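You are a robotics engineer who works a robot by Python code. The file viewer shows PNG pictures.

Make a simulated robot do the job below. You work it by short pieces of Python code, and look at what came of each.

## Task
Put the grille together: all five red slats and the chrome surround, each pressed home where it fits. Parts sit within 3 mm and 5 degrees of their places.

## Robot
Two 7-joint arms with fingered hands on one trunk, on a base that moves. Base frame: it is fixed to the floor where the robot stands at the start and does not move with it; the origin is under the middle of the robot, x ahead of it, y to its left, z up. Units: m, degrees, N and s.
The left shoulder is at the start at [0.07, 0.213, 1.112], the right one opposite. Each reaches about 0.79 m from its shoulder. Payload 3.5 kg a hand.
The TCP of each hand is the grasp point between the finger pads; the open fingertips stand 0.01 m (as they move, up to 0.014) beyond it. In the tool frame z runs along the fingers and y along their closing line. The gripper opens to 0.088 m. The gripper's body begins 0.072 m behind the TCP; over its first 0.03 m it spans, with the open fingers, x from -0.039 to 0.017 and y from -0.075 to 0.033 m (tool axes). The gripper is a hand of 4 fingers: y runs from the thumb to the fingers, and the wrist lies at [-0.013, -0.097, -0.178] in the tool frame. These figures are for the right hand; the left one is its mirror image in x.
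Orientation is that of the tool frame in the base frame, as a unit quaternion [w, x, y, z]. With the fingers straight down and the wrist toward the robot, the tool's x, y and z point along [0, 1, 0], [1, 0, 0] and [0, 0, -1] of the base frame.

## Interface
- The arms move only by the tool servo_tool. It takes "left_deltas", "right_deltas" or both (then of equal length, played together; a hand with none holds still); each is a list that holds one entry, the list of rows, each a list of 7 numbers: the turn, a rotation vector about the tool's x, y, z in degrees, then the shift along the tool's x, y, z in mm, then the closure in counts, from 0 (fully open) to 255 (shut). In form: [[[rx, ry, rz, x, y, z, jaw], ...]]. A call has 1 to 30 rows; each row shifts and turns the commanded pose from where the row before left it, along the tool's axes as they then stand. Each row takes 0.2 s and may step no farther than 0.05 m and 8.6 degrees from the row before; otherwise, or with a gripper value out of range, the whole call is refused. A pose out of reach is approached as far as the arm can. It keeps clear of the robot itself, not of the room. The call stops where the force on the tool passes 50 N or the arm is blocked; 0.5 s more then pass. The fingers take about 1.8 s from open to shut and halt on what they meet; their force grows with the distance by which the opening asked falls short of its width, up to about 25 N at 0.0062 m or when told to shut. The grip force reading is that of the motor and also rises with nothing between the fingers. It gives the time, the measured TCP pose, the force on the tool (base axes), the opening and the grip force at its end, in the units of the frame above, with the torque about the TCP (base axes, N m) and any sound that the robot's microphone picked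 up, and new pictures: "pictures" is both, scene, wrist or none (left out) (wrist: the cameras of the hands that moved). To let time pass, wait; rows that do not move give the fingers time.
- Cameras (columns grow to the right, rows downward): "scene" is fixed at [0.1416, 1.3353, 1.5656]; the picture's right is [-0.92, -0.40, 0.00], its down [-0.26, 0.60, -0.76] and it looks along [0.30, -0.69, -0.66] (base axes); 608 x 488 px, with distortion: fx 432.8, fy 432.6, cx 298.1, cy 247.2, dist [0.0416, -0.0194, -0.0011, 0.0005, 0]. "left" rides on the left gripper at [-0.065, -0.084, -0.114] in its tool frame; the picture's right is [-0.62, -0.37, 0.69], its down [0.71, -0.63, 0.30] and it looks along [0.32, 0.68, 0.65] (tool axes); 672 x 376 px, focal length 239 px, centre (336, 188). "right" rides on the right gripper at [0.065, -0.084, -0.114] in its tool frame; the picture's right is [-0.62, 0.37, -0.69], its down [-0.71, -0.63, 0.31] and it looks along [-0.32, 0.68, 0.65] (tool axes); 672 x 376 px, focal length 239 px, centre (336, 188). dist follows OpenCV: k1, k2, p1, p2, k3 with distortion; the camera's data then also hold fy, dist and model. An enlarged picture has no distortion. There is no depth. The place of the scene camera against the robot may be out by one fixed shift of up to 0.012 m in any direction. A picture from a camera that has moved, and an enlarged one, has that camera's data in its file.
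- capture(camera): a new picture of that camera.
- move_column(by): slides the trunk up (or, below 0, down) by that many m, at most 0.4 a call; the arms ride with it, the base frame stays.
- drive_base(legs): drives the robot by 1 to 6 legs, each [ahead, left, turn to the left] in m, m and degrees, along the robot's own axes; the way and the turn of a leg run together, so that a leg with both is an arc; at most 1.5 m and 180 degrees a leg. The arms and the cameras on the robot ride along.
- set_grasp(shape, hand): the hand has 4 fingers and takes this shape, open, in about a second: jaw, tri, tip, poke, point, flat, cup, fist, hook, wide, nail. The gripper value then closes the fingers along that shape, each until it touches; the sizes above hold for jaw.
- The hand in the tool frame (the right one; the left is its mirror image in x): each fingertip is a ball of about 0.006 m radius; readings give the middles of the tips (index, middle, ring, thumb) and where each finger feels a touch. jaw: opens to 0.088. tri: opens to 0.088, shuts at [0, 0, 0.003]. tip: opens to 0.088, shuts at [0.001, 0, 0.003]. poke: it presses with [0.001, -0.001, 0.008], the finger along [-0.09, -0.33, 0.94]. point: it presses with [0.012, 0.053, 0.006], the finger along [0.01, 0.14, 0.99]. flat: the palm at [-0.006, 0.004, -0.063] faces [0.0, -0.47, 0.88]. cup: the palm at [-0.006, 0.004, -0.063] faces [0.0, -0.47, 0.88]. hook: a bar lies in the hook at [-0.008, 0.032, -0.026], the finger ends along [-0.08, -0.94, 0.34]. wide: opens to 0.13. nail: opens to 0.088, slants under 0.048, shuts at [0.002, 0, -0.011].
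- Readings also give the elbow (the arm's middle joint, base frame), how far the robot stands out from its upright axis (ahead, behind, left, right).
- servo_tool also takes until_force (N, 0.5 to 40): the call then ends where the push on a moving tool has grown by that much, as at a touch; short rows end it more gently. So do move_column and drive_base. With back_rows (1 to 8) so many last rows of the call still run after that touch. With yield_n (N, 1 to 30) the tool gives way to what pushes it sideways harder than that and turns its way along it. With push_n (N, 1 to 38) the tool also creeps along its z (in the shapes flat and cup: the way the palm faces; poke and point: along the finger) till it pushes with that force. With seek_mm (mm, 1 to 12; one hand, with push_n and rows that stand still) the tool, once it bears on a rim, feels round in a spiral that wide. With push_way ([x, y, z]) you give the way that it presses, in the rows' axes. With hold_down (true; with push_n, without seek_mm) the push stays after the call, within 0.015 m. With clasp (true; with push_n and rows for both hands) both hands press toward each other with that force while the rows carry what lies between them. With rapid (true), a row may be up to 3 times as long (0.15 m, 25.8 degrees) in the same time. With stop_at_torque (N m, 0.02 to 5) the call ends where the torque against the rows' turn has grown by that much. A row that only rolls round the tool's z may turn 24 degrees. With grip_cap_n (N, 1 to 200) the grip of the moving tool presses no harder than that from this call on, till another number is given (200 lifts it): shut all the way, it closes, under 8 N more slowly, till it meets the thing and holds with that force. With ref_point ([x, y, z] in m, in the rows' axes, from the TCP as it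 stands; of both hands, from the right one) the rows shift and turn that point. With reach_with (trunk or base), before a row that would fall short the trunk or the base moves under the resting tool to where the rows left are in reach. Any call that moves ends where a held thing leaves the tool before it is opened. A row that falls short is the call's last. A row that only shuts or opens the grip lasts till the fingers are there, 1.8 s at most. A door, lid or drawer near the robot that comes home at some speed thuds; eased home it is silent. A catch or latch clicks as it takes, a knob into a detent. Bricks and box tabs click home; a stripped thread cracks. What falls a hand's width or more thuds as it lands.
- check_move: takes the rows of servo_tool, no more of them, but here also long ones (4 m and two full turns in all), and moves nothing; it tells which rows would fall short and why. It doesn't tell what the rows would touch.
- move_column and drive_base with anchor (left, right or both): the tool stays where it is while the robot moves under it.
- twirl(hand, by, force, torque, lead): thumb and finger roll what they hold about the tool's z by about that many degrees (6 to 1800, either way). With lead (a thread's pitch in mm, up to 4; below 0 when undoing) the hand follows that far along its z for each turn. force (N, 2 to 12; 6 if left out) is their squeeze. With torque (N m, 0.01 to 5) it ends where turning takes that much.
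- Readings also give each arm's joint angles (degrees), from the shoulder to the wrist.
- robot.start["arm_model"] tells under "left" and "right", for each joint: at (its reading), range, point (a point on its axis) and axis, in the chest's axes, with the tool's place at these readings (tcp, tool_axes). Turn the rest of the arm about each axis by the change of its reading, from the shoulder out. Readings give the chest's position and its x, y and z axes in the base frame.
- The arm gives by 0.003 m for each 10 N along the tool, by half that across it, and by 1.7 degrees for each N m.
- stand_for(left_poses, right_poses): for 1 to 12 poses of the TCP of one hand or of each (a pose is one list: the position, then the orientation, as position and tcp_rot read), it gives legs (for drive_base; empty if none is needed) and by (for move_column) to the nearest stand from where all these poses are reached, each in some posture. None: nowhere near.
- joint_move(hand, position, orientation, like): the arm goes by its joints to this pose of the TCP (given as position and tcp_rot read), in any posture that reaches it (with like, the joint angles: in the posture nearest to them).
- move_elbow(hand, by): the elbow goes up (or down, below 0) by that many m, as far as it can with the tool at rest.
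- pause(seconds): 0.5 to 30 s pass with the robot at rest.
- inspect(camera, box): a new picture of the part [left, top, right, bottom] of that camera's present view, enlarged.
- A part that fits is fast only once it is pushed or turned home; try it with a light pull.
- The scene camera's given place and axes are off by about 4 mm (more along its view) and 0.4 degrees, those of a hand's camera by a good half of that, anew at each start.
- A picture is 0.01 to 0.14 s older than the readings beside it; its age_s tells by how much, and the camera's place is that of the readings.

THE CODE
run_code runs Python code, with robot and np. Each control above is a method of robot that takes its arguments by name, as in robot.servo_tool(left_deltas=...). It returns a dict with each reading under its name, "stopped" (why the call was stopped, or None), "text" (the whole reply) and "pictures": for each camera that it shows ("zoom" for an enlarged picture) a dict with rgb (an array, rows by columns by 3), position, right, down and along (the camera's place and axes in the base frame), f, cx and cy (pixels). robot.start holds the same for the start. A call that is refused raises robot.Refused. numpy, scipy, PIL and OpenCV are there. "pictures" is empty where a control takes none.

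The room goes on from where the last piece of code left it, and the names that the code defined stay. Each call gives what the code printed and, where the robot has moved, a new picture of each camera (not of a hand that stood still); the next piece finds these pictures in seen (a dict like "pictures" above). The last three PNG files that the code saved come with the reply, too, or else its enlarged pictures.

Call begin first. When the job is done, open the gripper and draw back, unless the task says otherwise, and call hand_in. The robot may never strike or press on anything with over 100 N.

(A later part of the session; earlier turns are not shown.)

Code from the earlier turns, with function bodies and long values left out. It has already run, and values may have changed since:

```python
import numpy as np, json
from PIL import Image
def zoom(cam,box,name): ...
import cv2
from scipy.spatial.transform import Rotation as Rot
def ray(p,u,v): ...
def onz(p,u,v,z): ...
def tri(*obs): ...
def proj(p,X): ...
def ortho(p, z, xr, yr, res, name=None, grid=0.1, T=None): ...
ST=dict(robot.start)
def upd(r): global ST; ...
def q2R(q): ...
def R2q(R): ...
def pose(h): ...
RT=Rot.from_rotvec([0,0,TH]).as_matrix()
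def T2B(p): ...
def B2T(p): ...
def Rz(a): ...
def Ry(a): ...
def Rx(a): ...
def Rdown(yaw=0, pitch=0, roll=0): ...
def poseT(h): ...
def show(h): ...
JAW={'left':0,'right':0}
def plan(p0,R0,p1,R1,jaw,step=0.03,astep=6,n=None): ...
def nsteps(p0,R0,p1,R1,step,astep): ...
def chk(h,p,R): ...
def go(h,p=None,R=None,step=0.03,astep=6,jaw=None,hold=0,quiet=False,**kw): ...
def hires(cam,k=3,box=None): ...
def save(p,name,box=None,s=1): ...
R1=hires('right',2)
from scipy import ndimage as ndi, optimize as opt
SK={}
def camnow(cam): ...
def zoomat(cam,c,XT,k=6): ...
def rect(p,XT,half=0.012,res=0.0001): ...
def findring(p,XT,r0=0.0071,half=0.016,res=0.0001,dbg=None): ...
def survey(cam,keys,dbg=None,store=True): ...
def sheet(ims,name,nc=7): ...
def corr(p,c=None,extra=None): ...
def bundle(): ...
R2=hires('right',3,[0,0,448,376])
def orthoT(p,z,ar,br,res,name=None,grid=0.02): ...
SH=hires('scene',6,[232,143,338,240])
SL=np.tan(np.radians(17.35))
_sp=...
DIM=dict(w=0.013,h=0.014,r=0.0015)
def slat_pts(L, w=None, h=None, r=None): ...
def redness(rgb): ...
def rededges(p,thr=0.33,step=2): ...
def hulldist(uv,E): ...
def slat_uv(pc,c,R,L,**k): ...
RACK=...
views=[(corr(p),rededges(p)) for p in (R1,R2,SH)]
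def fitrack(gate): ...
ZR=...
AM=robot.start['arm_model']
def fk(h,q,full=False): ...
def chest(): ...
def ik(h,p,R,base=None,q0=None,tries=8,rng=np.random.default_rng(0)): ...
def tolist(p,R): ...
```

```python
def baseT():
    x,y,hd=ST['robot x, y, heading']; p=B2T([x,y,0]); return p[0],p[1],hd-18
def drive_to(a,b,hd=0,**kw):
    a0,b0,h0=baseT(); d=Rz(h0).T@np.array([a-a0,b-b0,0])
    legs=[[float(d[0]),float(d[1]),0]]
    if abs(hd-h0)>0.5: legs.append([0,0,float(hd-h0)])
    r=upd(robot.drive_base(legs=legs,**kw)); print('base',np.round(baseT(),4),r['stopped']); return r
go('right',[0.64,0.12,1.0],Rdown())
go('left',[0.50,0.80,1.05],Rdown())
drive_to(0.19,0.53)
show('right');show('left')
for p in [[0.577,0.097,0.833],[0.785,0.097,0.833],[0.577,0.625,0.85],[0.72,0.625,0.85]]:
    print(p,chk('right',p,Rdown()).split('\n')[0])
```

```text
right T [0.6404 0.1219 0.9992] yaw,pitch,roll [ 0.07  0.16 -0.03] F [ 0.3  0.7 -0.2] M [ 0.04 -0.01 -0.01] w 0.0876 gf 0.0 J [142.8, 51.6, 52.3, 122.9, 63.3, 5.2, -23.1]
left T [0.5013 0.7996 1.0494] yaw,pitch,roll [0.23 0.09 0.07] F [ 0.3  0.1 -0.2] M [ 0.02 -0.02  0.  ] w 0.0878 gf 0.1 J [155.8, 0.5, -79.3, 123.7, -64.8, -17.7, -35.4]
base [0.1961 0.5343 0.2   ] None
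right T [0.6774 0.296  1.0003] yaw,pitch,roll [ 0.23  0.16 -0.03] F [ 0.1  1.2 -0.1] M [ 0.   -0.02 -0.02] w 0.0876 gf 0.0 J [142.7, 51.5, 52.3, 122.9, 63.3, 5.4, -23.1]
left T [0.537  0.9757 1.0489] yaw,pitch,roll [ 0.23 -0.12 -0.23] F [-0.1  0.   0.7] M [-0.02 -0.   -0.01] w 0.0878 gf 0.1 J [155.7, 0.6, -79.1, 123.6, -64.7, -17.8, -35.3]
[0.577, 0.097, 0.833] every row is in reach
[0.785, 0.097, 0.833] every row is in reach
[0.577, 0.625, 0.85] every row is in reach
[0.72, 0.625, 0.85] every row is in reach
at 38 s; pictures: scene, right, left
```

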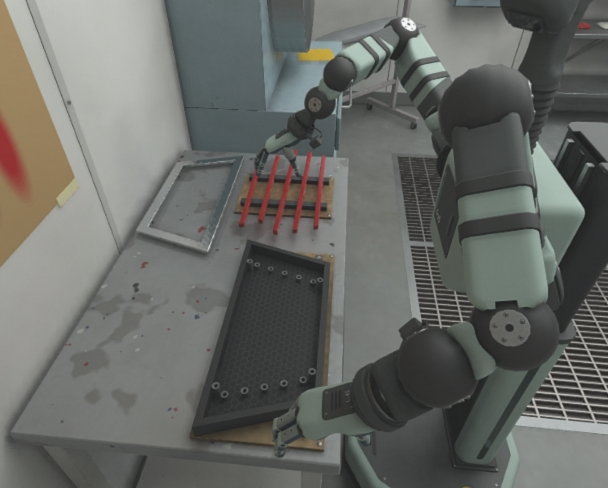

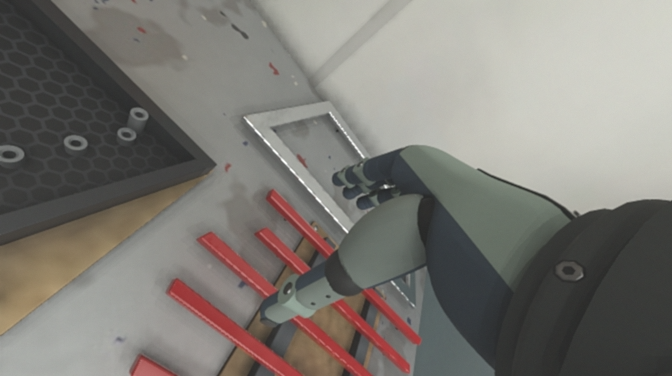

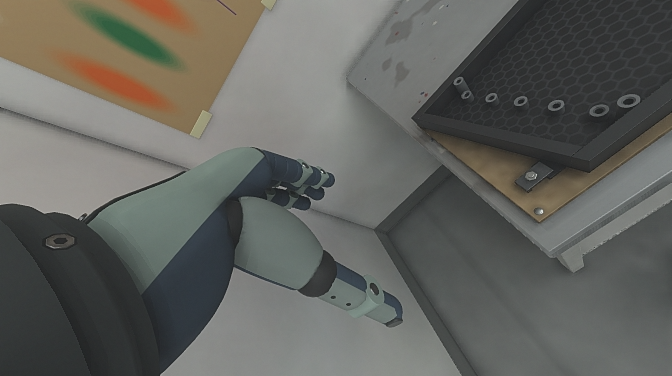

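```python
def recheck(cam,keys):
    c=corr(camnow(cam)); out=[]
    for n in keys:
        p=zoomat(cam,c,SK[n])
        if p is None: continue
        X,r,q=findring(corr(p),SK[n]); print(cam,n,np.round((X-SK[n])[:2]*1000,2),'r %.2f q %.2f'%(r,q))
        if q<0.15: out.append(X-SK[n])
    return out
recheck('left',['L1','L3','L5']); recheck('right',['R4','R5'])
def grip(h,j,hold=1,**kw):
    JAW[h]=int(j)
    r=upd(robot.servo_tool(**{h+'_deltas':[[[0,0,0,0,0,0,int(j)]]*(1+hold)]},**kw))
    print(h,'jaw',j,'w',r[h+'_grip_width'],'gf',r[h+'_grip_force'],'tips',(np.array(r[h+'_fingertips'])*1000).round(1).tolist(),{k:v for k,v in r.items() if 'touch' in k or 'sound' in k},r['stopped'])
    return r
for j in (150,215): grip('right',j)
upd(robot.set_grasp(shape='tri',hand='right'))
for j in (0,215,150): r=grip('right',j)
print(r['text'])
```

```text
left L1 [-0.95  1.42] r 6.97 q 0.00
left L3 [-1.13  1.25] r 6.99 q 0.02
left L5 [-1.29  1.1 ] r 6.98 q 0.03
right R4 [0.22 0.67] r 7.01 q 0.00
right R5 [0.22 0.75] r 7.01 q 0.02
right jaw 150 w 0.0358 gf 0.0 tips [[5.6, 24.0, 2.4], [-8.6, 23.7, 2.9], [-23.2, 24.3, 0.2], [-0.4, -24.0, 2.0]] {} None
right jaw 215 w 0.0133 gf 0.1 tips [[5.5, 13.7, 3.6], [-8.3, 12.4, 3.2], [-22.6, 13.5, -0.2], [0.4, -12.4, 1.7]] {} None
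right jaw 0 w 0.0833 gf 0.1 tips [[6.7, 49.0, 2.4], [-6.8, 50.2, 3.3], [-21.0, -5.4, -46.1], [0.6, -50.3, 0.1]] {} None
right jaw 215 w 0.0141 gf 0.0 tips [[7.5, 12.9, 4.9], [-7.1, 13.4, 3.1], [-21.0, -5.4, -46.1], [0.6, -12.6, 1.9]] {} None
right jaw 150 w 0.0338 gf 0.1 tips [[7.0, 24.2, 2.5], [-7.5, 23.2, 2.7], [-21.0, -5.4, -46.1], [-0.3, -24.0, 2.3]] {} None
time_s: 46.5
left_position: [0.2101, 1.0927, 1.049]
left_tcp_rot: [0.0, 0.586, 0.81, 0.0]
left_ft_force: [0.1, -0.6, -1.2]
left_mean force: [0.16, -0.07, -0.03]
left_moment: [-0.01, 0.01, 0.02]
left_grip_width: 0.0878
left_grip_force: 0.1
left_shape: jaw
left_fingertips: [[-0.005, 0.0494, 0.0019], [0.009, 0.0503, 0.0035], [0.0231, 0.05, -0.0001], [-0.0004, -0.0501, 0.0016]]
left_joint angles: [155.7, 0.6, -79.2, 123.6, -64.7, -17.8, -35.3]
left_elbow: [0.1296, 0.8614, 1.3813]
right_position: [0.5533, 0.4886, 1.0005]
right_tcp_rot: [0.001, 0.586, 0.81, 0.001]
right_ft_force: [-0.5, -0.1, 0.1]
right_mean force: [-0.01, 0.0, 0.1]
right_moment: [-0.01, -0.01, 0.0]
right_grip_width: 0.0338
right_grip_force: 0.1
right_shape: tri
right_fingertips: [[0.007, 0.0242, 0.0025], [-0.0075, 0.0232, 0.0027], [-0.021, -0.0054, -0.0461], [-0.0003, -0.024, 0.0023]]
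right_joint angles: [142.7, 51.6, 52.3, 123.0, 63.3, 5.4, -23.1]
right_elbow: [0.3489, 0.2222, 1.262]
right joints allow a turn about the tool's z of: [130.0, -220.0]
trunk travel left (down, up): [-0.676, 0.164]
robot x, y, heading: [0.0214, 0.5689, 18.1]
stands out: [0.537, 0.265, 0.503, 0.503]
chest position: [0.0227, 0.5667, 1.1127]
chest axes: [[0.9503, 0.3114, -0.0023], [-0.3114, 0.9503, 0.0], [0.0022, 0.0007, 1.0]]
at 47 s; pictures: scene, right, 219_zoom.png, 221_zoom.png, 222_zoom.png
```

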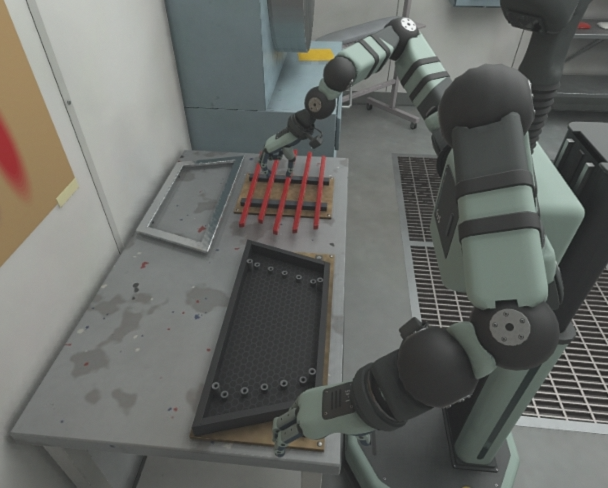

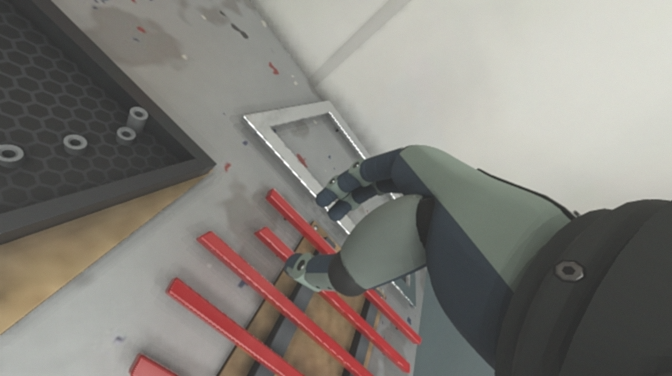

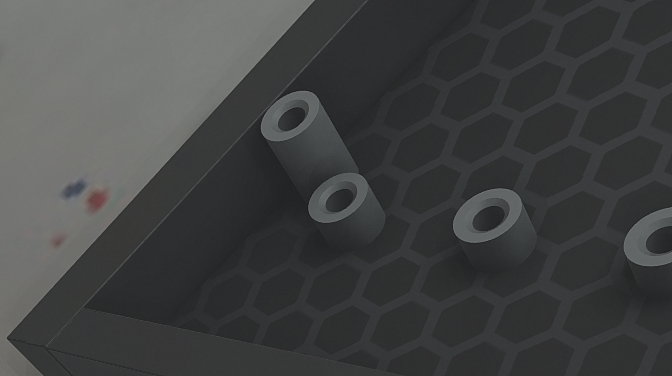

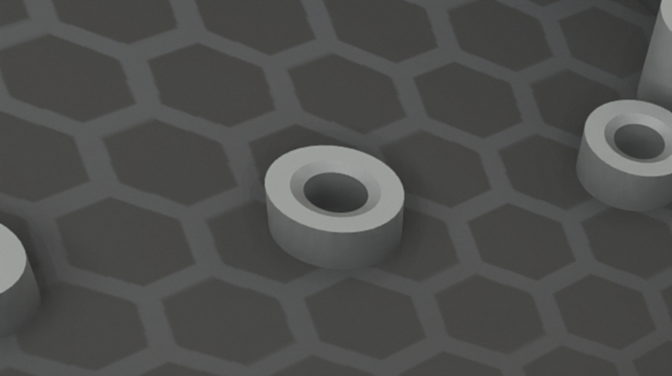

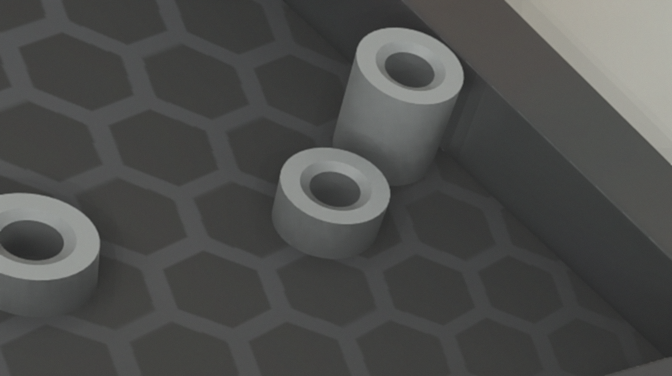

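```python
def blank(): Image.new('RGB',(8,8)).save('n.png')
def fine(h,p,R,tol=0.0004,atol=0.12,n=3,**kw):
    for i in range(n):
        p0,R0=poseT(h)
        if np.linalg.norm(p0-p)<tol and np.degrees(Rot.from_matrix(R0.T@R).magnitude())<atol: break
        r=go(h,p,R,step=0.01,astep=3,hold=1,quiet=True,**kw)
        if r['stopped']: break
    show(h)
a,b,y,L=RACK['B']
go('right',[a,b,0.90],Rdown(y))
fine('right',np.array([a,b,0.87]),Rdown(y))
go('right',[a,b,0.835],Rdown(y),step=0.005,until_force=4)
fine('right',np.array([a,b,0.835]),Rdown(y))
zoom('right',[200,150,440,340],'a.png');
```

```text
right T [0.6291 0.0963 0.8986] yaw,pitch,roll [-1.58  0.07 -0.09] F [ 0.3  0.6 -0.1] M [-0.01 -0.03 -0.03] w 0.0343 gf 0.0 J [149.3, 96.0, 41.5, 113.7, 66.7, 13.6, -72.5]
right T [0.6309 0.097  0.8717] yaw,pitch,roll [-1.58  0.09  0.07] F [ 0.5  0.5 -0.2] M [0.01 0.01 0.  ] w 0.0343 gf 0.0 J [146.8, 97.0, 38.0, 113.2, 60.7, 15.4, -75.1]
right T [0.628  0.0953 0.834 ] yaw,pitch,roll [-1.58  0.09  0.07] F [ 0.2  0.  -0.2] M [0.02 0.   0.  ] w 0.0343 gf 0.0 J [143.6, 97.9, 32.8, 112.1, 52.1, 17.5, -78.8]
right T [0.6302 0.0966 0.8359] yaw,pitch,roll [-1.58  0.37 -0.3 ] F [0.  0.1 1.1] M [-0.01  0.03 -0.01] w 0.0343 gf 0.1 J [143.7, 97.7, 32.9, 112.6, 52.1, 18.0, -78.5]
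at 55 s; pictures: scene, right, a.png
```

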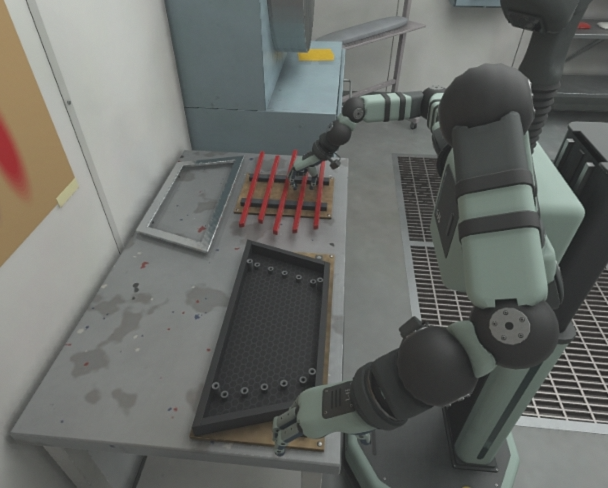

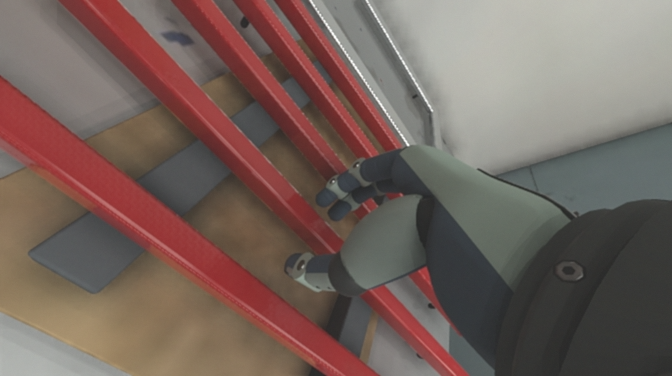

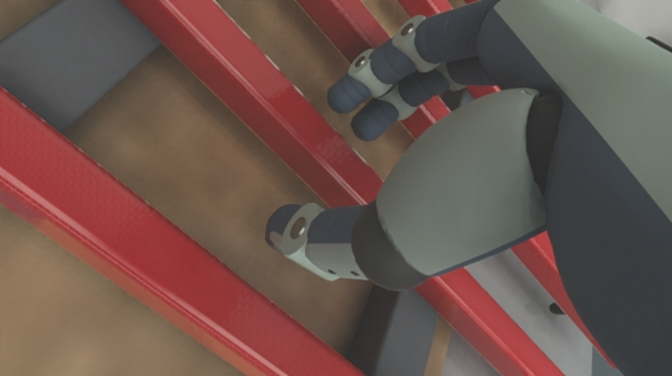

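```python
r=grip('right',255,hold=2); show('right')
print([l for l in r['text'].split('\n') if 'touch' in l or 'sound' in l])
p,R=poseT('right'); G0=(p.copy(),R.copy())
r=go('right',p+[0,0,0.03],R,step=0.008,hold=3)
print(r['right_mean force'],r['right_fingertips'])
r=go('right',p+[0,0,0.08],R,step=0.015,hold=3)
print(r['right_mean force'],r['right_fingertips'])
zoom('scene',[220,120,350,240],'a.png');
```

```text
right jaw 255 w 0.0074 gf 24.9 tips [[4.9, 12.3, 2.6], [-9.2, 11.1, 3.4], [-20.9, -6.5, -50.6], [-0.1, -9.2, 2.1]] {'right_touch': [[0.0062, 0.0087, 0.0032], [-0.0096, 0.0068, 0.0027], None, [-0.0003, -0.0057, 0.0012]]} None
right T [0.6302 0.0964 0.8358] yaw,pitch,roll [-1.58  0.37 -0.3 ] F [-0.1  0.7 -0.2] M [ 0.   -0.02  0.  ] w 0.0074 gf 24.9 J [143.7, 97.7, 32.9, 112.6, 52.1, 18.0, -78.6]
['right_touch: [[0.0062, 0.0087, 0.0032], [-0.0096, 0.0068, 0.0027], -, [-0.0003, -0.0057, 0.0012]]']
right T [0.6285 0.0961 0.8656] yaw,pitch,roll [-1.65  0.37 -0.3 ] F [ 0.1 -0.7 -1.1] M [0.03 0.01 0.03] w 0.0072 gf 24.6 J [145.8, 97.8, 38.1, 113.8, 59.7, 16.6, -75.8]
[-0.06, -0.14, -0.57] [[0.0049, 0.0123, 0.0026], [-0.0094, 0.0098, 0.0024], [-0.0206, -0.0041, -0.055], [-0.0001, -0.0092, 0.0021]]
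right T [0.6307 0.0981 0.9163] yaw,pitch,roll [-1.58  0.37 -0.3 ] F [-0.6 -0.1 -0.1] M [-0.02 -0.    0.02] w 0.007 gf 24.8 J [149.5, 95.1, 44.4, 114.3, 69.3, 12.6, -70.8]
[-0.03, -0.11, -0.31] [[0.0067, 0.0109, 0.0031], [-0.0085, 0.0114, 0.0031], [-0.0205, -0.0036, -0.0547], [-0.0013, -0.0094, 0.0023]]
at 60 s; pictures: scene, right, a.png
```

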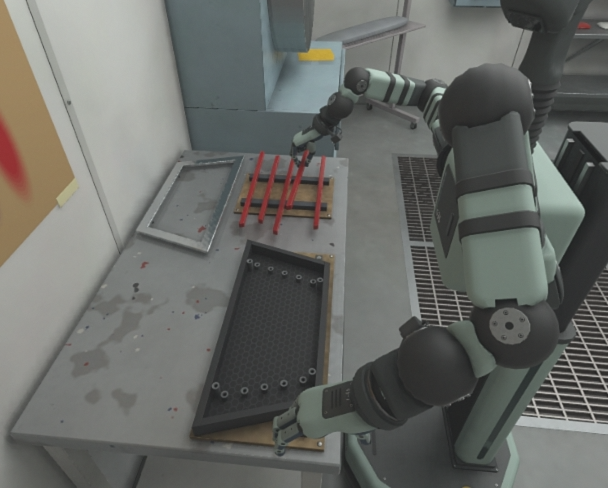

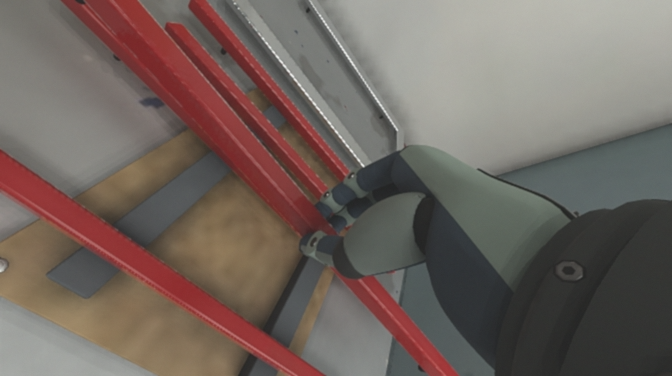

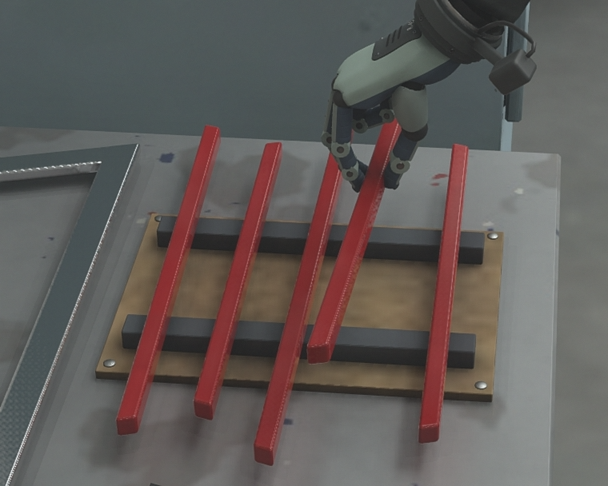

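```python
def rowpose(n):
    c=(SK['L%d'%n]+SK['R%d'%n])/2; d=SK['L%d'%n]-SK['R%d'%n]
    return c,np.degrees(np.arctan2(-d[0],d[1])),np.linalg.norm(d)
c,y,s=rowpose(4); print(c,y,s)
go('right',[0.66,0.2,0.94],Rdown(y),step=0.025)
go('right',[c[0],c[1],0.94],Rdown(y),step=0.025)
go('right',[c[0],c[1],0.89],Rdown(y),step=0.01,hold=1)
print(chk('left',[0.60,0.90,0.93],Rdown(0)).split('\n')[0])
SH1=hires('scene',6,[215,235,335,400])
save(SH1,'a.png')
```

```text
[0.6852 0.6242 0.8269] -0.79734452107967 0.33485272634907604
right T [0.661  0.1986 0.9394] yaw,pitch,roll [-0.91 -0.02  0.41] F [ 0.3  0.6 -0.8] M [-0.03 -0.   -0.01] w 0.0059 gf 25.2 J [143.9, 72.2, 42.3, 122.6, 60.4, 12.3, -43.9]
right T [0.6842 0.625  0.9388] yaw,pitch,roll [-0.91 -0.07  0.09] F [-0.2  0.2 -0.5] M [-0.02 -0.02  0.02] w 0.0 gf 25.2 J [124.7, -12.7, 64.9, 89.9, 66.0, 2.1, 13.5]
right T [0.6856 0.6239 0.8906] yaw,pitch,roll [-0.91 -0.16  0.02] F [-0.3  0.2 -1.4] M [0.03 0.   0.01] w 0.0 gf 24.8 J [119.3, -14.7, 60.6, 89.9, 63.1, 7.4, 15.8]
every row is in reach
at 68 s; pictures: scene, right, a.png
```

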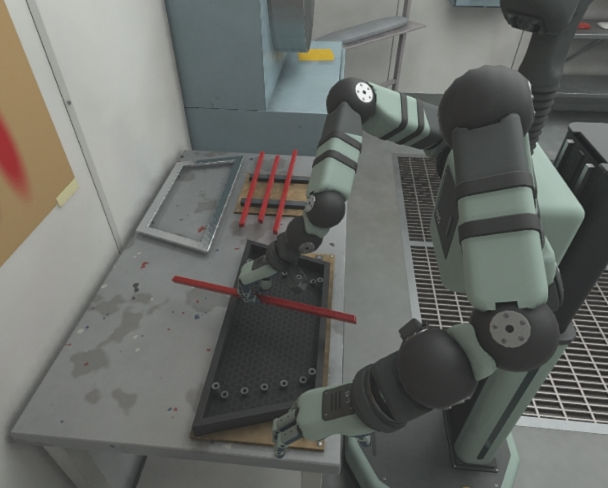

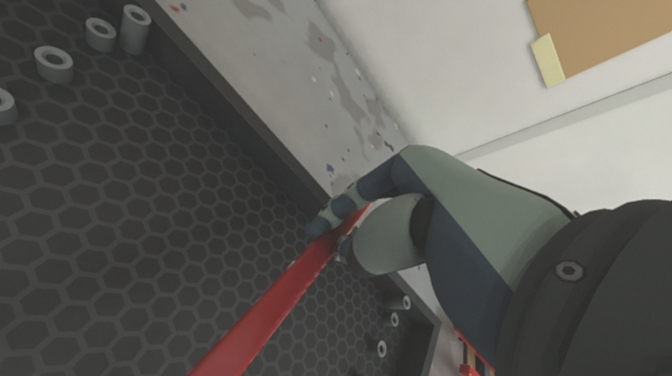

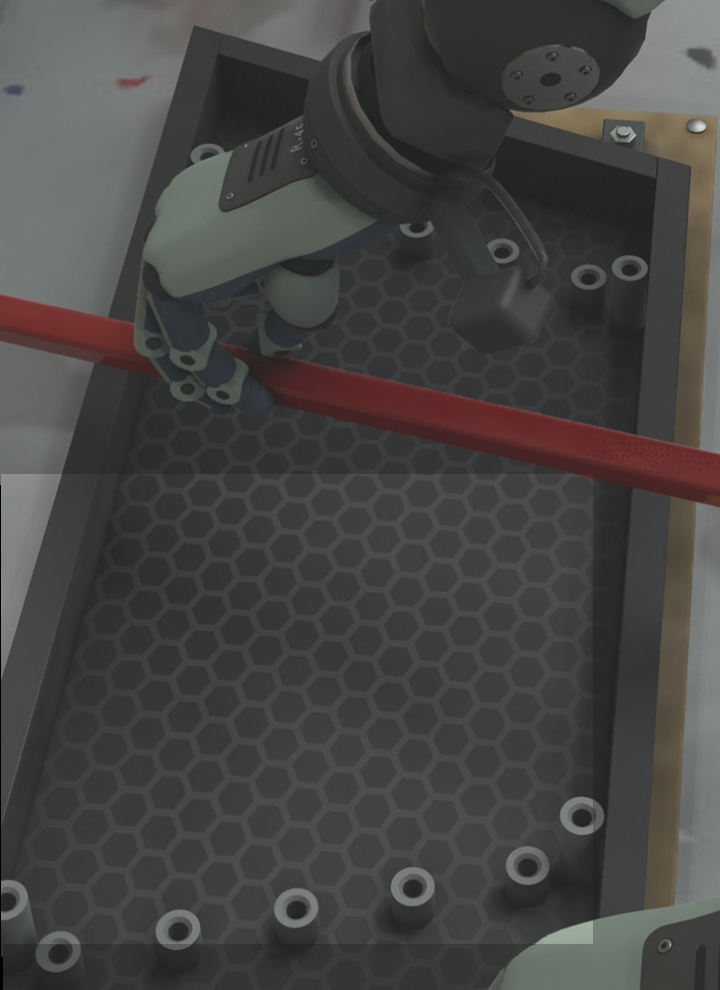

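```python
for k in ST:
    if k.startswith('right'): print(k,ST[k])
zoom('right',[250,150,450,300],'a.png')
SH2=hires('scene',5,[165,260,365,335]); save(SH2,'b.png')
zoom('left',[400,0,672,150],'c.png');
```

```text
right_position [0.4593, 0.8052, 0.8906]
right_tcp_rot [-0.001, 0.594, 0.804, -0.001]
right_ft_force [-0.3, 0.1, -1.4]
right_moment [0.03, 0.01, 0.01]
right_grip_width 0.0
right_grip_force 24.8
right_shape tri
right_fingertips [[0.0036, -0.0022, -0.0002], [-0.004, 0.0112, 0.0058], [-0.0205, -0.0036, -0.0547], [-0.02, 0.0005, -0.0044]]
right_joint angles [119.3, -14.7, 60.6, 89.9, 63.1, 7.4, 15.8]
right_elbow [0.3592, 0.5587, 1.2359]
right joints allow a turn about the tool's z of [10.0, -160.0]
right hand out of reach, approached as far as the arm can row 1 (row 1: joint 4 at its end (1 is at the shoulder); short by 0.026 m and 2.0 degrees)
right_mean force [-0.03, -0.11, -0.31]
right_touch [[0.0003, 0.0001, -0.004], [-0.0059, 0.0132, 0.0026], None, [-0.0168, 0.0014, -0.0018]]
at 68 s; pictures: a.png, b.png, c.png
```

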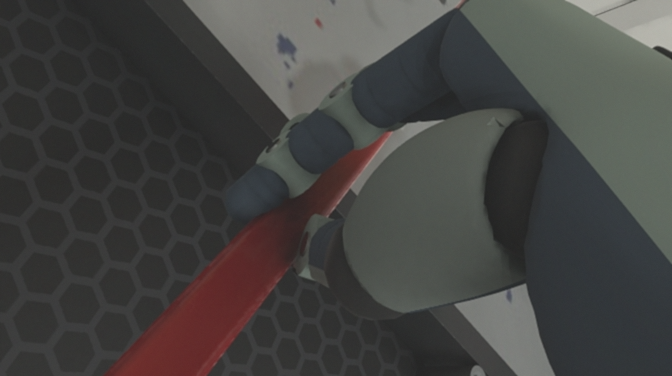

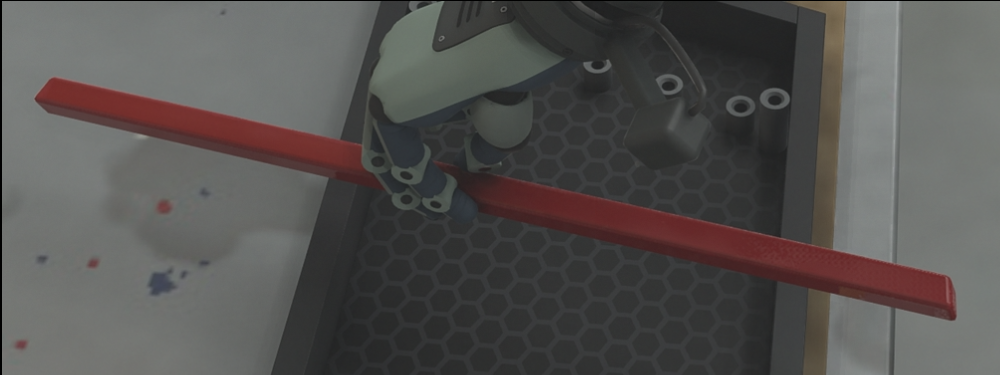

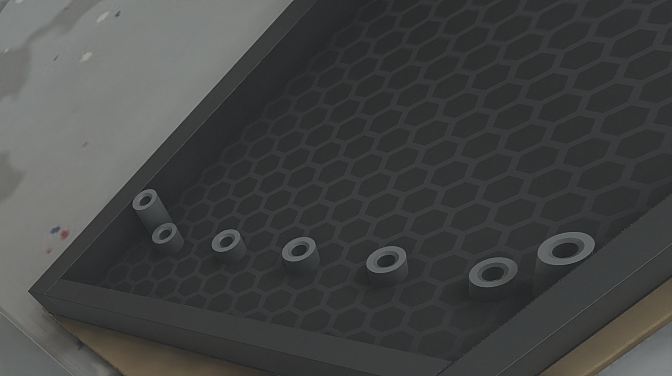

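```python
def fitslat(pics,c,R,L,gates=(60,25,10,5),prior=None,name=None,quiet=False):
    vs=[(corr(p),rededges(p)) for p in pics]; c=np.array(c,float)
    for g in gates:
        sel=[E[np.abs(hulldist(slat_uv(pc,c,R,L),E))<g] for pc,E in vs]
        def f(x):
            r=[hulldist(slat_uv(pc,c+x[:3]*1e-3,R@Rot.from_rotvec(np.radians(x[3:])).as_matrix(),L),E) for (pc,_),E in zip(vs,sel) if len(E)]
            return np.concatenate(r+[x*0.02])
        s=opt.least_squares(f,np.zeros(6),loss='cauchy',f_scale=max(1.0,g/6),diff_step=None,x_scale=1.0,jac=lambda x:np.stack([(f(x+e*0.02)-f(x-e*0.02))/0.04 for e in np.eye(6)],1))
        c=c+s.x[:3]*1e-3; R=R@Rot.from_rotvec(np.radians(s.x[3:])).as_matrix()
    e=Rot.from_matrix(R).as_euler('ZXY',degrees=True)
    if not quiet: print('slat',c,'yaw,tilt(left end up),roll',e.round(2),'res %.2f'%np.median(np.abs(s.fun)),[len(x) for x in sel])
    if name:
        ims=[]
        for p,(pc,E) in zip(pics,vs):
            im=p['rgb'].copy(); hl=cv2.convexHull(slat_uv(pc,c,R,L).astype(np.float32))
            cv2.polylines(im,[np.round(hl*16).astype(np.int32)],True,(0,255,0),1,cv2.LINE_AA,4); ims.append(im)
        sheet(ims,name,1 if ims[0].shape[1]>ims[0].shape[0] else 3)
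    return c,R
go('left',[0.56,0.92,0.93],Rdown(0,10,0))
Lq=hires('left',3,[336,0,672,250])
Rq=hires('right',2,[170,160,420,376])
cS,RS=fitslat([SH2,Rq,Lq],[0.685,0.615,0.89],Rz(80),RACK['B'][3],name='a.png')
```

```text
left T [0.5583 0.9197 0.9298] yaw,pitch,roll [ 0.2  10.06  0.2 ] F [ 0.4  0.1 -0.1] M [0.02 0.   0.01] w 0.0878 gf 0.1 J [144.7, 13.6, -64.6, 141.0, -66.3, 16.0, -59.7]
slat [0.6813 0.6908 0.98  ] yaw,tilt(left end up),roll [62.84 17.34 42.82] res 0.49 [788, 0, 0]
at 70 s; pictures: scene, left
```

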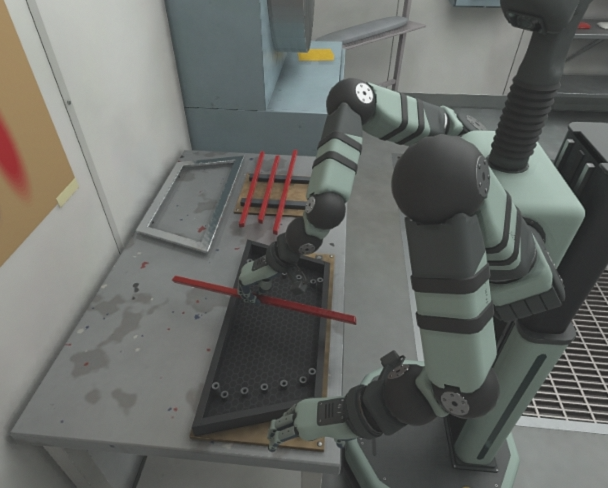

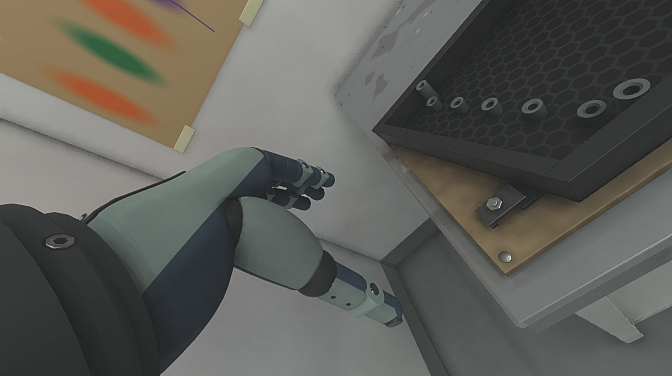

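```python
print(chk('left',[0.66,0.90,0.93],Rdown(-70)).split('\n')[0])
go('left',[0.66,0.90,0.93],Rdown(-70))
Lq=hires('left',3,[224,0,672,188])
p,R=poseT('right')
c0=p+R@np.array([-0.008,0.004,-0.006])
cS,RS=fitslat([SH2,Rq,Lq],c0,Rz(75)@Ry(45),RACK['B'][3],gates=(120,60,25,10,5))
def overlay(p,c,R,L,name,s=1):
    pc=corr(p); im=p['rgb'].copy(); hl=cv2.convexHull(slat_uv(pc,c,R,L).astype(np.float32))
    cv2.polylines(im,[np.round(hl*16).astype(np.int32)],True,(0,255,0),1,cv2.LINE_AA,4)
    for sy in(-1,1):
        uv=proj(pc,T2B(np.array([c+R@[0,sy*(L/2-0.047),-0.0072],c+R@[0,sy*(L/2-0.047),-0.019]])))
        cv2.polylines(im,[np.round(uv*16).astype(np.int32)],False,(255,255,0),1,cv2.LINE_AA,4)
    save(im,name,s=s)
overlay(Lq,cS,RS,RACK['B'][3],'a.png'); overlay(Rq,cS,RS,RACK['B'][3],'b.png')
```

```text
every row is in reach
left T [0.6624 0.9012 0.9302] yaw,pitch,roll [-70.19  -0.04  -0.11] F [-0.   0.2  0.5] M [-0.01 -0.01  0.  ] w 0.0878 gf 0.1 J [132.0, 23.3, -39.3, 83.4, -70.6, -37.6, -64.2]
slat [0.6882 0.6044 0.8829] yaw,tilt(left end up),roll [73.21  5.96 40.  ] res 0.47 [634, 0, 289]
at 74 s; pictures: scene, left, a.png, b.png
```

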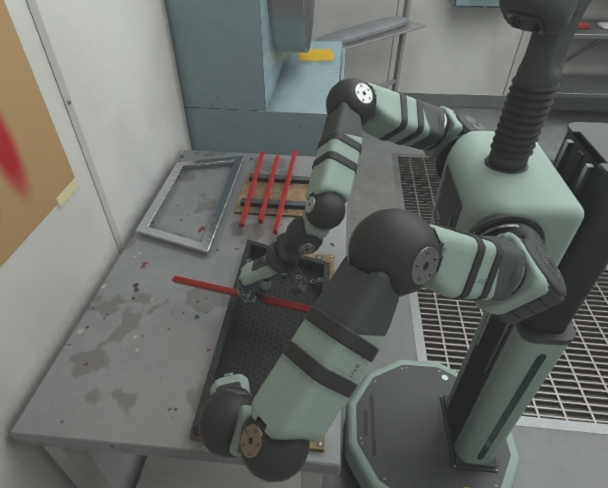

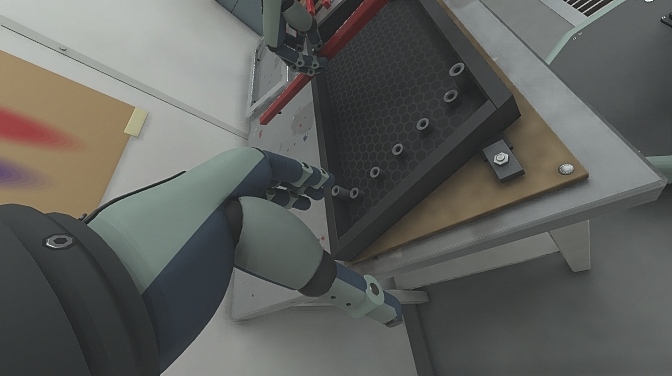

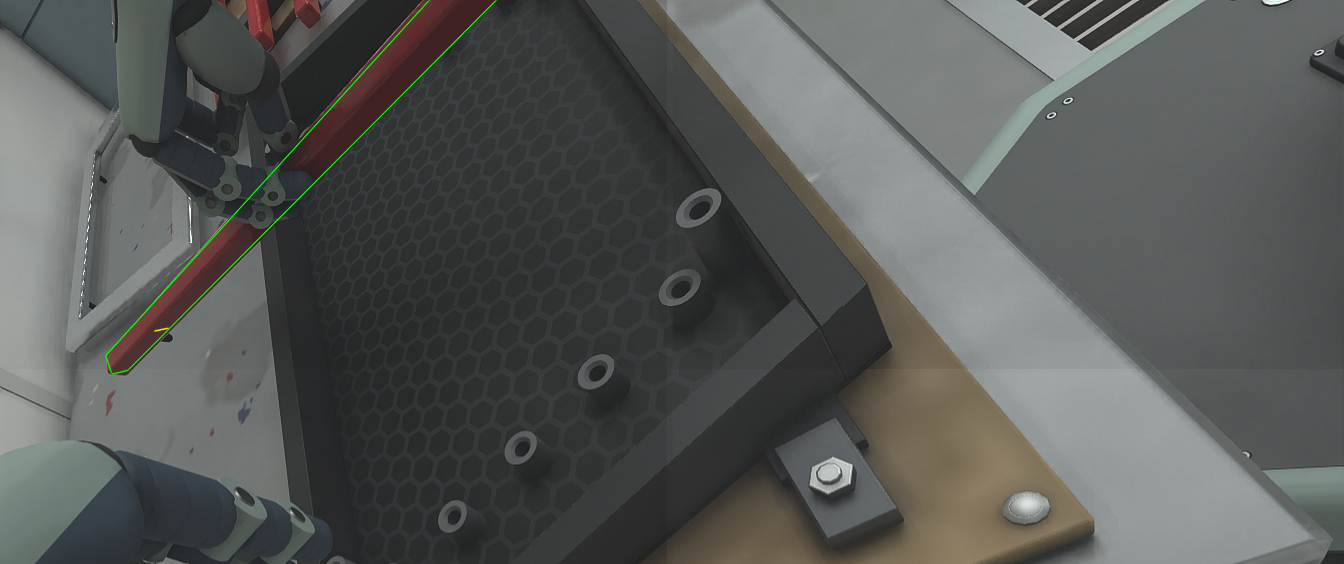

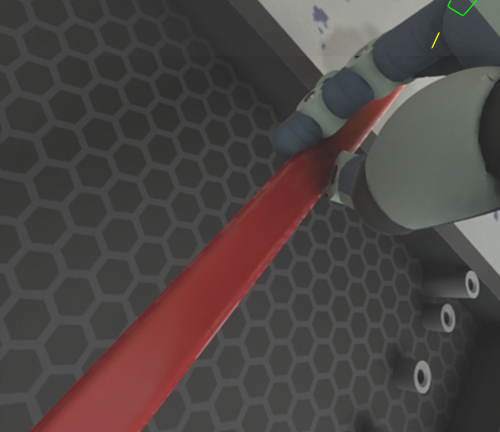

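```python
def slat_uv(pc,c,R,L,**k):
    P=T2B(slat_pts(L,**k)@R.T+c); n=len(_sp); P=P.reshape(2,2,2,n,3)
    A=P[:,0].reshape(-1,3); B=P[:,1].reshape(-1,3)
    al=np.array(pc['along']); o=np.array(pc['position']); da=(A-o)@al; db=(B-o)@al; e=0.03
    A2=np.where((da<e)[:,None],A+(B-A)*((e-da)/(db-da+1e-12))[:,None],A)
    B2=np.where((db<e)[:,None],B+(A-B)*((e-db)/(da-db+1e-12))[:,None],B)
    return proj(pc,np.vstack([A2,B2]))
for ro in (-30,0,30):
    cS,RS=fitslat([SH2,Rq,Lq],[0.688,0.61,0.888],Rz(73)@Rx(5)@Ry(ro),RACK['B'][3],gates=(80,40,20,10,5))
cS,RS=fitslat([SH2,Rq,Lq],[0.688,0.61,0.888],Rz(73)@Rx(5)@Ry(0),RACK['B'][3],gates=(80,40,20,10,5))
overlay(Lq,cS,RS,RACK['B'][3],'a.png'); overlay(Rq,cS,RS,RACK['B'][3],'b.png')
zoom('left',[240,70,352,133],'c.png');
```

```text
slat [0.687  0.6114 0.8882] yaw,tilt(left end up),roll [ 72.08   7.34 -60.92] res 0.56 [637, 296, 174]
slat [0.6873 0.6101 0.8863] yaw,tilt(left end up),roll [72.3   6.09 37.65] res 1.08 [602, 286, 296]
slat [0.6873 0.6101 0.8863] yaw,tilt(left end up),roll [72.3   6.09 37.65] res 1.08 [602, 286, 296]
slat [0.6873 0.6101 0.8863] yaw,tilt(left end up),roll [72.3   6.09 37.65] res 1.08 [602, 286, 296]
at 74 s; pictures: a.png, b.png, c.png
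```

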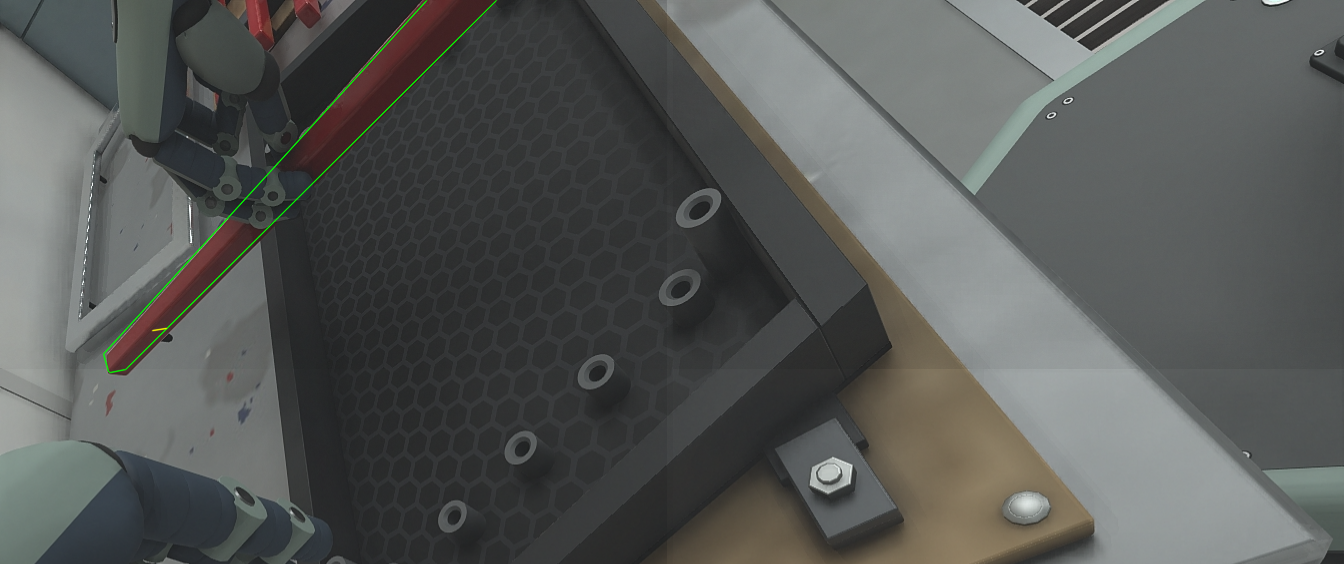

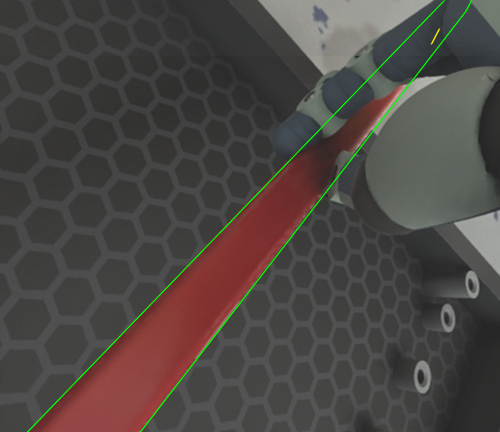

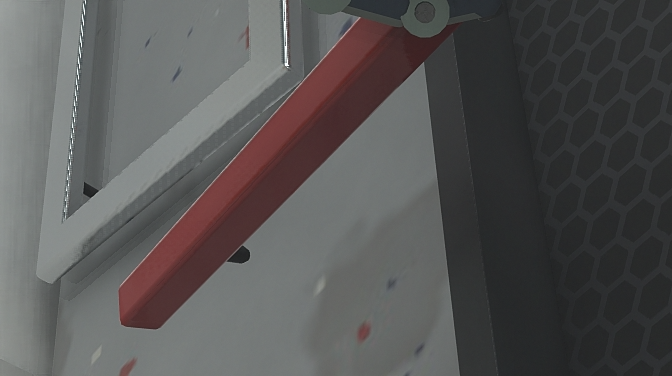

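```python
go('left',[0.60,0.95,0.97],Rdown(-70))
cS=np.array([0.687,0.6110,0.8875]); RS=Rz(72.2)@Rx(6.8)@Ry(30)
p,R=poseT('right'); HOLD=(R.T@(cS-p),R.T@RS)
def hand_for(c,Rs):
    R=Rs@HOLD[1].T; return np.array(c)-R@HOLD[0],R
def slat_now(h='right'):
    p,R=poseT(h); return p+R@HOLD[0],R@HOLD[1]
pp,RR=hand_for([0.655,0.60,0.885],Rz(68))
print(chk('right',pp,RR).split('\n')[0])
go('right',pp,RR,step=0.005,astep=2.5,hold=1)
print(ST['right_fingertips'],ST['right_touch'])
Lq=hires('left',3,[224,0,672,188]); Rq=hires('right',2,[170,160,420,376])
cS,RS=fitslat([Rq,Lq],*slat_now(),RACK['B'][3],gates=(40,20,10,5))
overlay(Lq,cS,RS,RACK['B'][3],'a.png')
```

```text
left T [0.5992 0.9506 0.9703] yaw,pitch,roll [-70.19   0.25   0.03] F [-0.4  0.9 -1.1] M [0.03 0.01 0.03] w 0.0878 gf 0.1 J [145.6, 29.0, -47.8, 90.0, -68.5, -48.4, -72.2]
every row is in reach
right T [0.6539 0.6124 0.8921] yaw,pitch,roll [-10.02  13.96  26.95] F [-0.3  0.7  0. ] M [-0.03  0.01 -0.03] w 0.0 gf 24.8 J [116.9, -9.4, 58.9, 117.3, 67.8, 45.1, 56.1]
[[0.0025, -0.0019, -0.0012], [-0.004, 0.0112, 0.0058], [-0.0205, -0.0036, -0.0547], [-0.0202, 0.0012, -0.004]] [[0.0004, -0.0006, -0.0052], [-0.006, 0.0128, 0.0022], None, [-0.0174, 0.0013, -0.0031]]
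slat [0.6489 0.6044 0.8865] yaw,tilt(left end up),roll [68.81 -1.06  5.92] res 0.61 [270, 441]
at 78 s; pictures: scene, right, left, a.png
```

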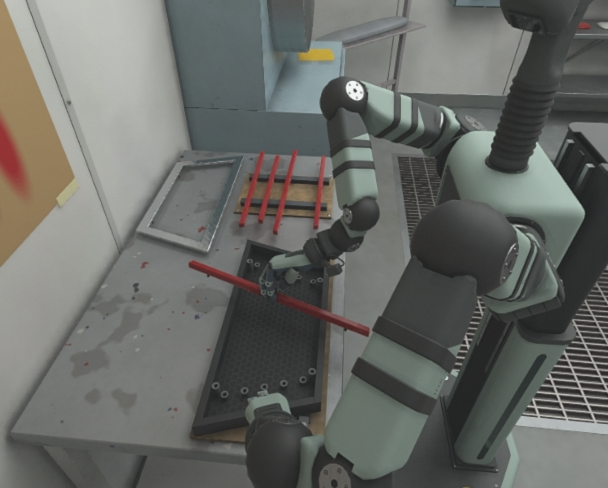

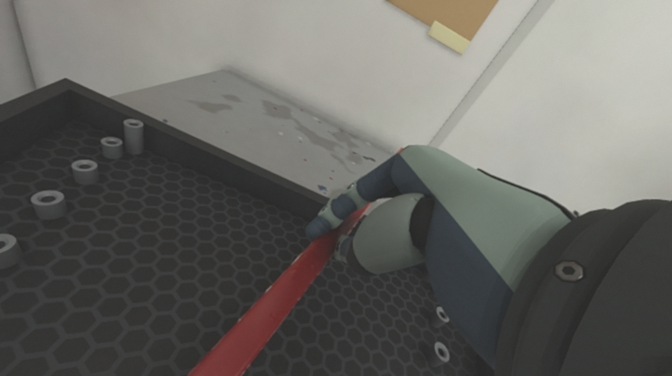

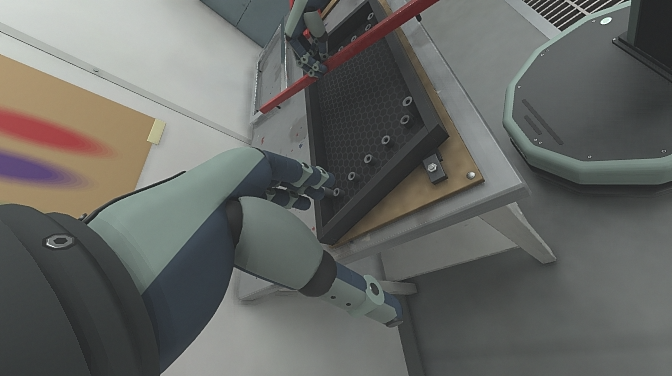

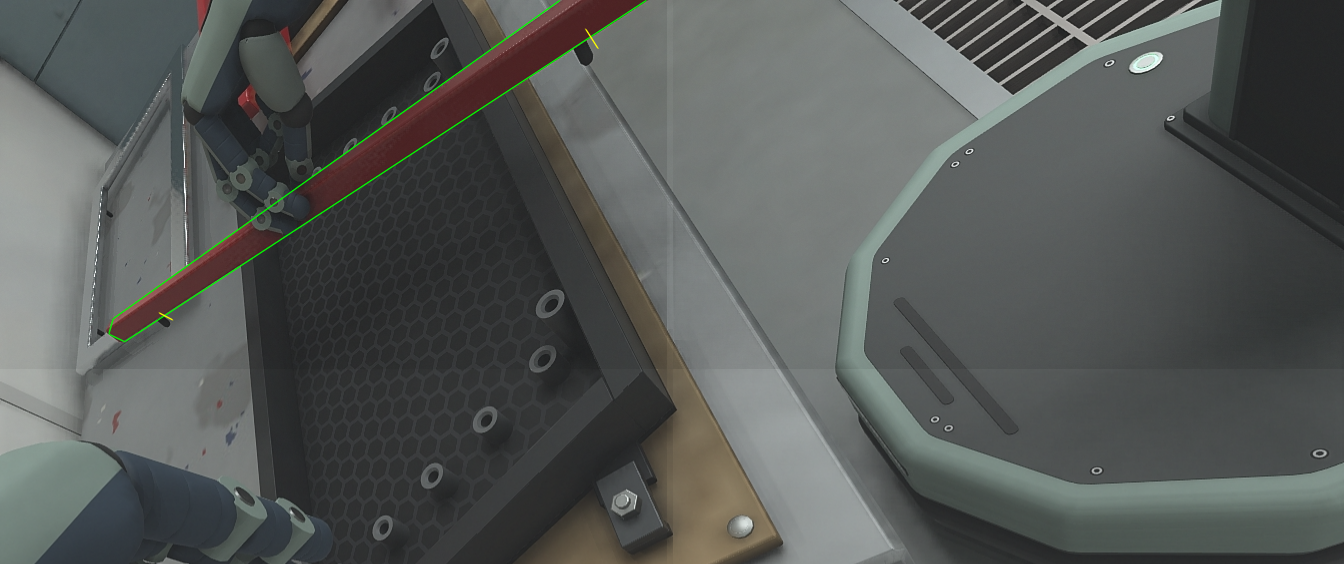

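```python
p,R=poseT('right')
r=go('right',p+[0,0,-0.022],R,step=0.005,until_force=2)
p,R=poseT('right')
r=go('right',p+[0,0,-0.022],R,step=0.0015,until_force=2)
r=upd(robot.pause(seconds=1.0)); print(r['right_mean force'] if 'right_mean force' in r else r['right_ft_force'],ST['right_fingertips']); show('right'); print(slat_now()[0])
zoom('left',[224,0,448,126],'a.png');
```

```text
right T [0.6536 0.6119 0.8708] yaw,pitch,roll [-10.02  13.96  26.95] F [ 0.1 -0.1 -0.4] M [-0.01 -0.02 -0.01] w 0.0 gf 25.2 J [113.9, -11.0, 56.1, 115.6, 66.7, 47.8, 56.3]
STOPPED stopped in row 11 (right hand): the force on the tool changed by as much as was asked; the commanded pose now lies on the row's line, as far along as the tool got
right T [0.6538 0.6121 0.8576] yaw,pitch,roll [-10.02  13.96  26.95] F [-0.5  0.8 -0.1] M [0.02 0.02 0.04] w 0.0 gf 24.9 J [111.9, -11.8, 54.3, 114.3, 65.7, 49.4, 56.0]
[-0.04, 0.18, -0.26] [[0.0025, -0.0019, -0.0012], [-0.004, 0.0112, 0.0058], [-0.0205, -0.0036, -0.0547], [-0.0202, 0.0012, -0.004]]
right T [0.6538 0.6121 0.8576] yaw,pitch,roll [-10.02  13.96  26.95] F [ 0.3 -0.2  0.4] M [ 0.02 -0.01  0.  ] w 0.0 gf 25.0 J [111.9, -11.8, 54.3, 114.3, 65.7, 49.4, 56.0]
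[0.6567 0.5994 0.8507]
at 83 s; pictures: scene, right, a.png
```

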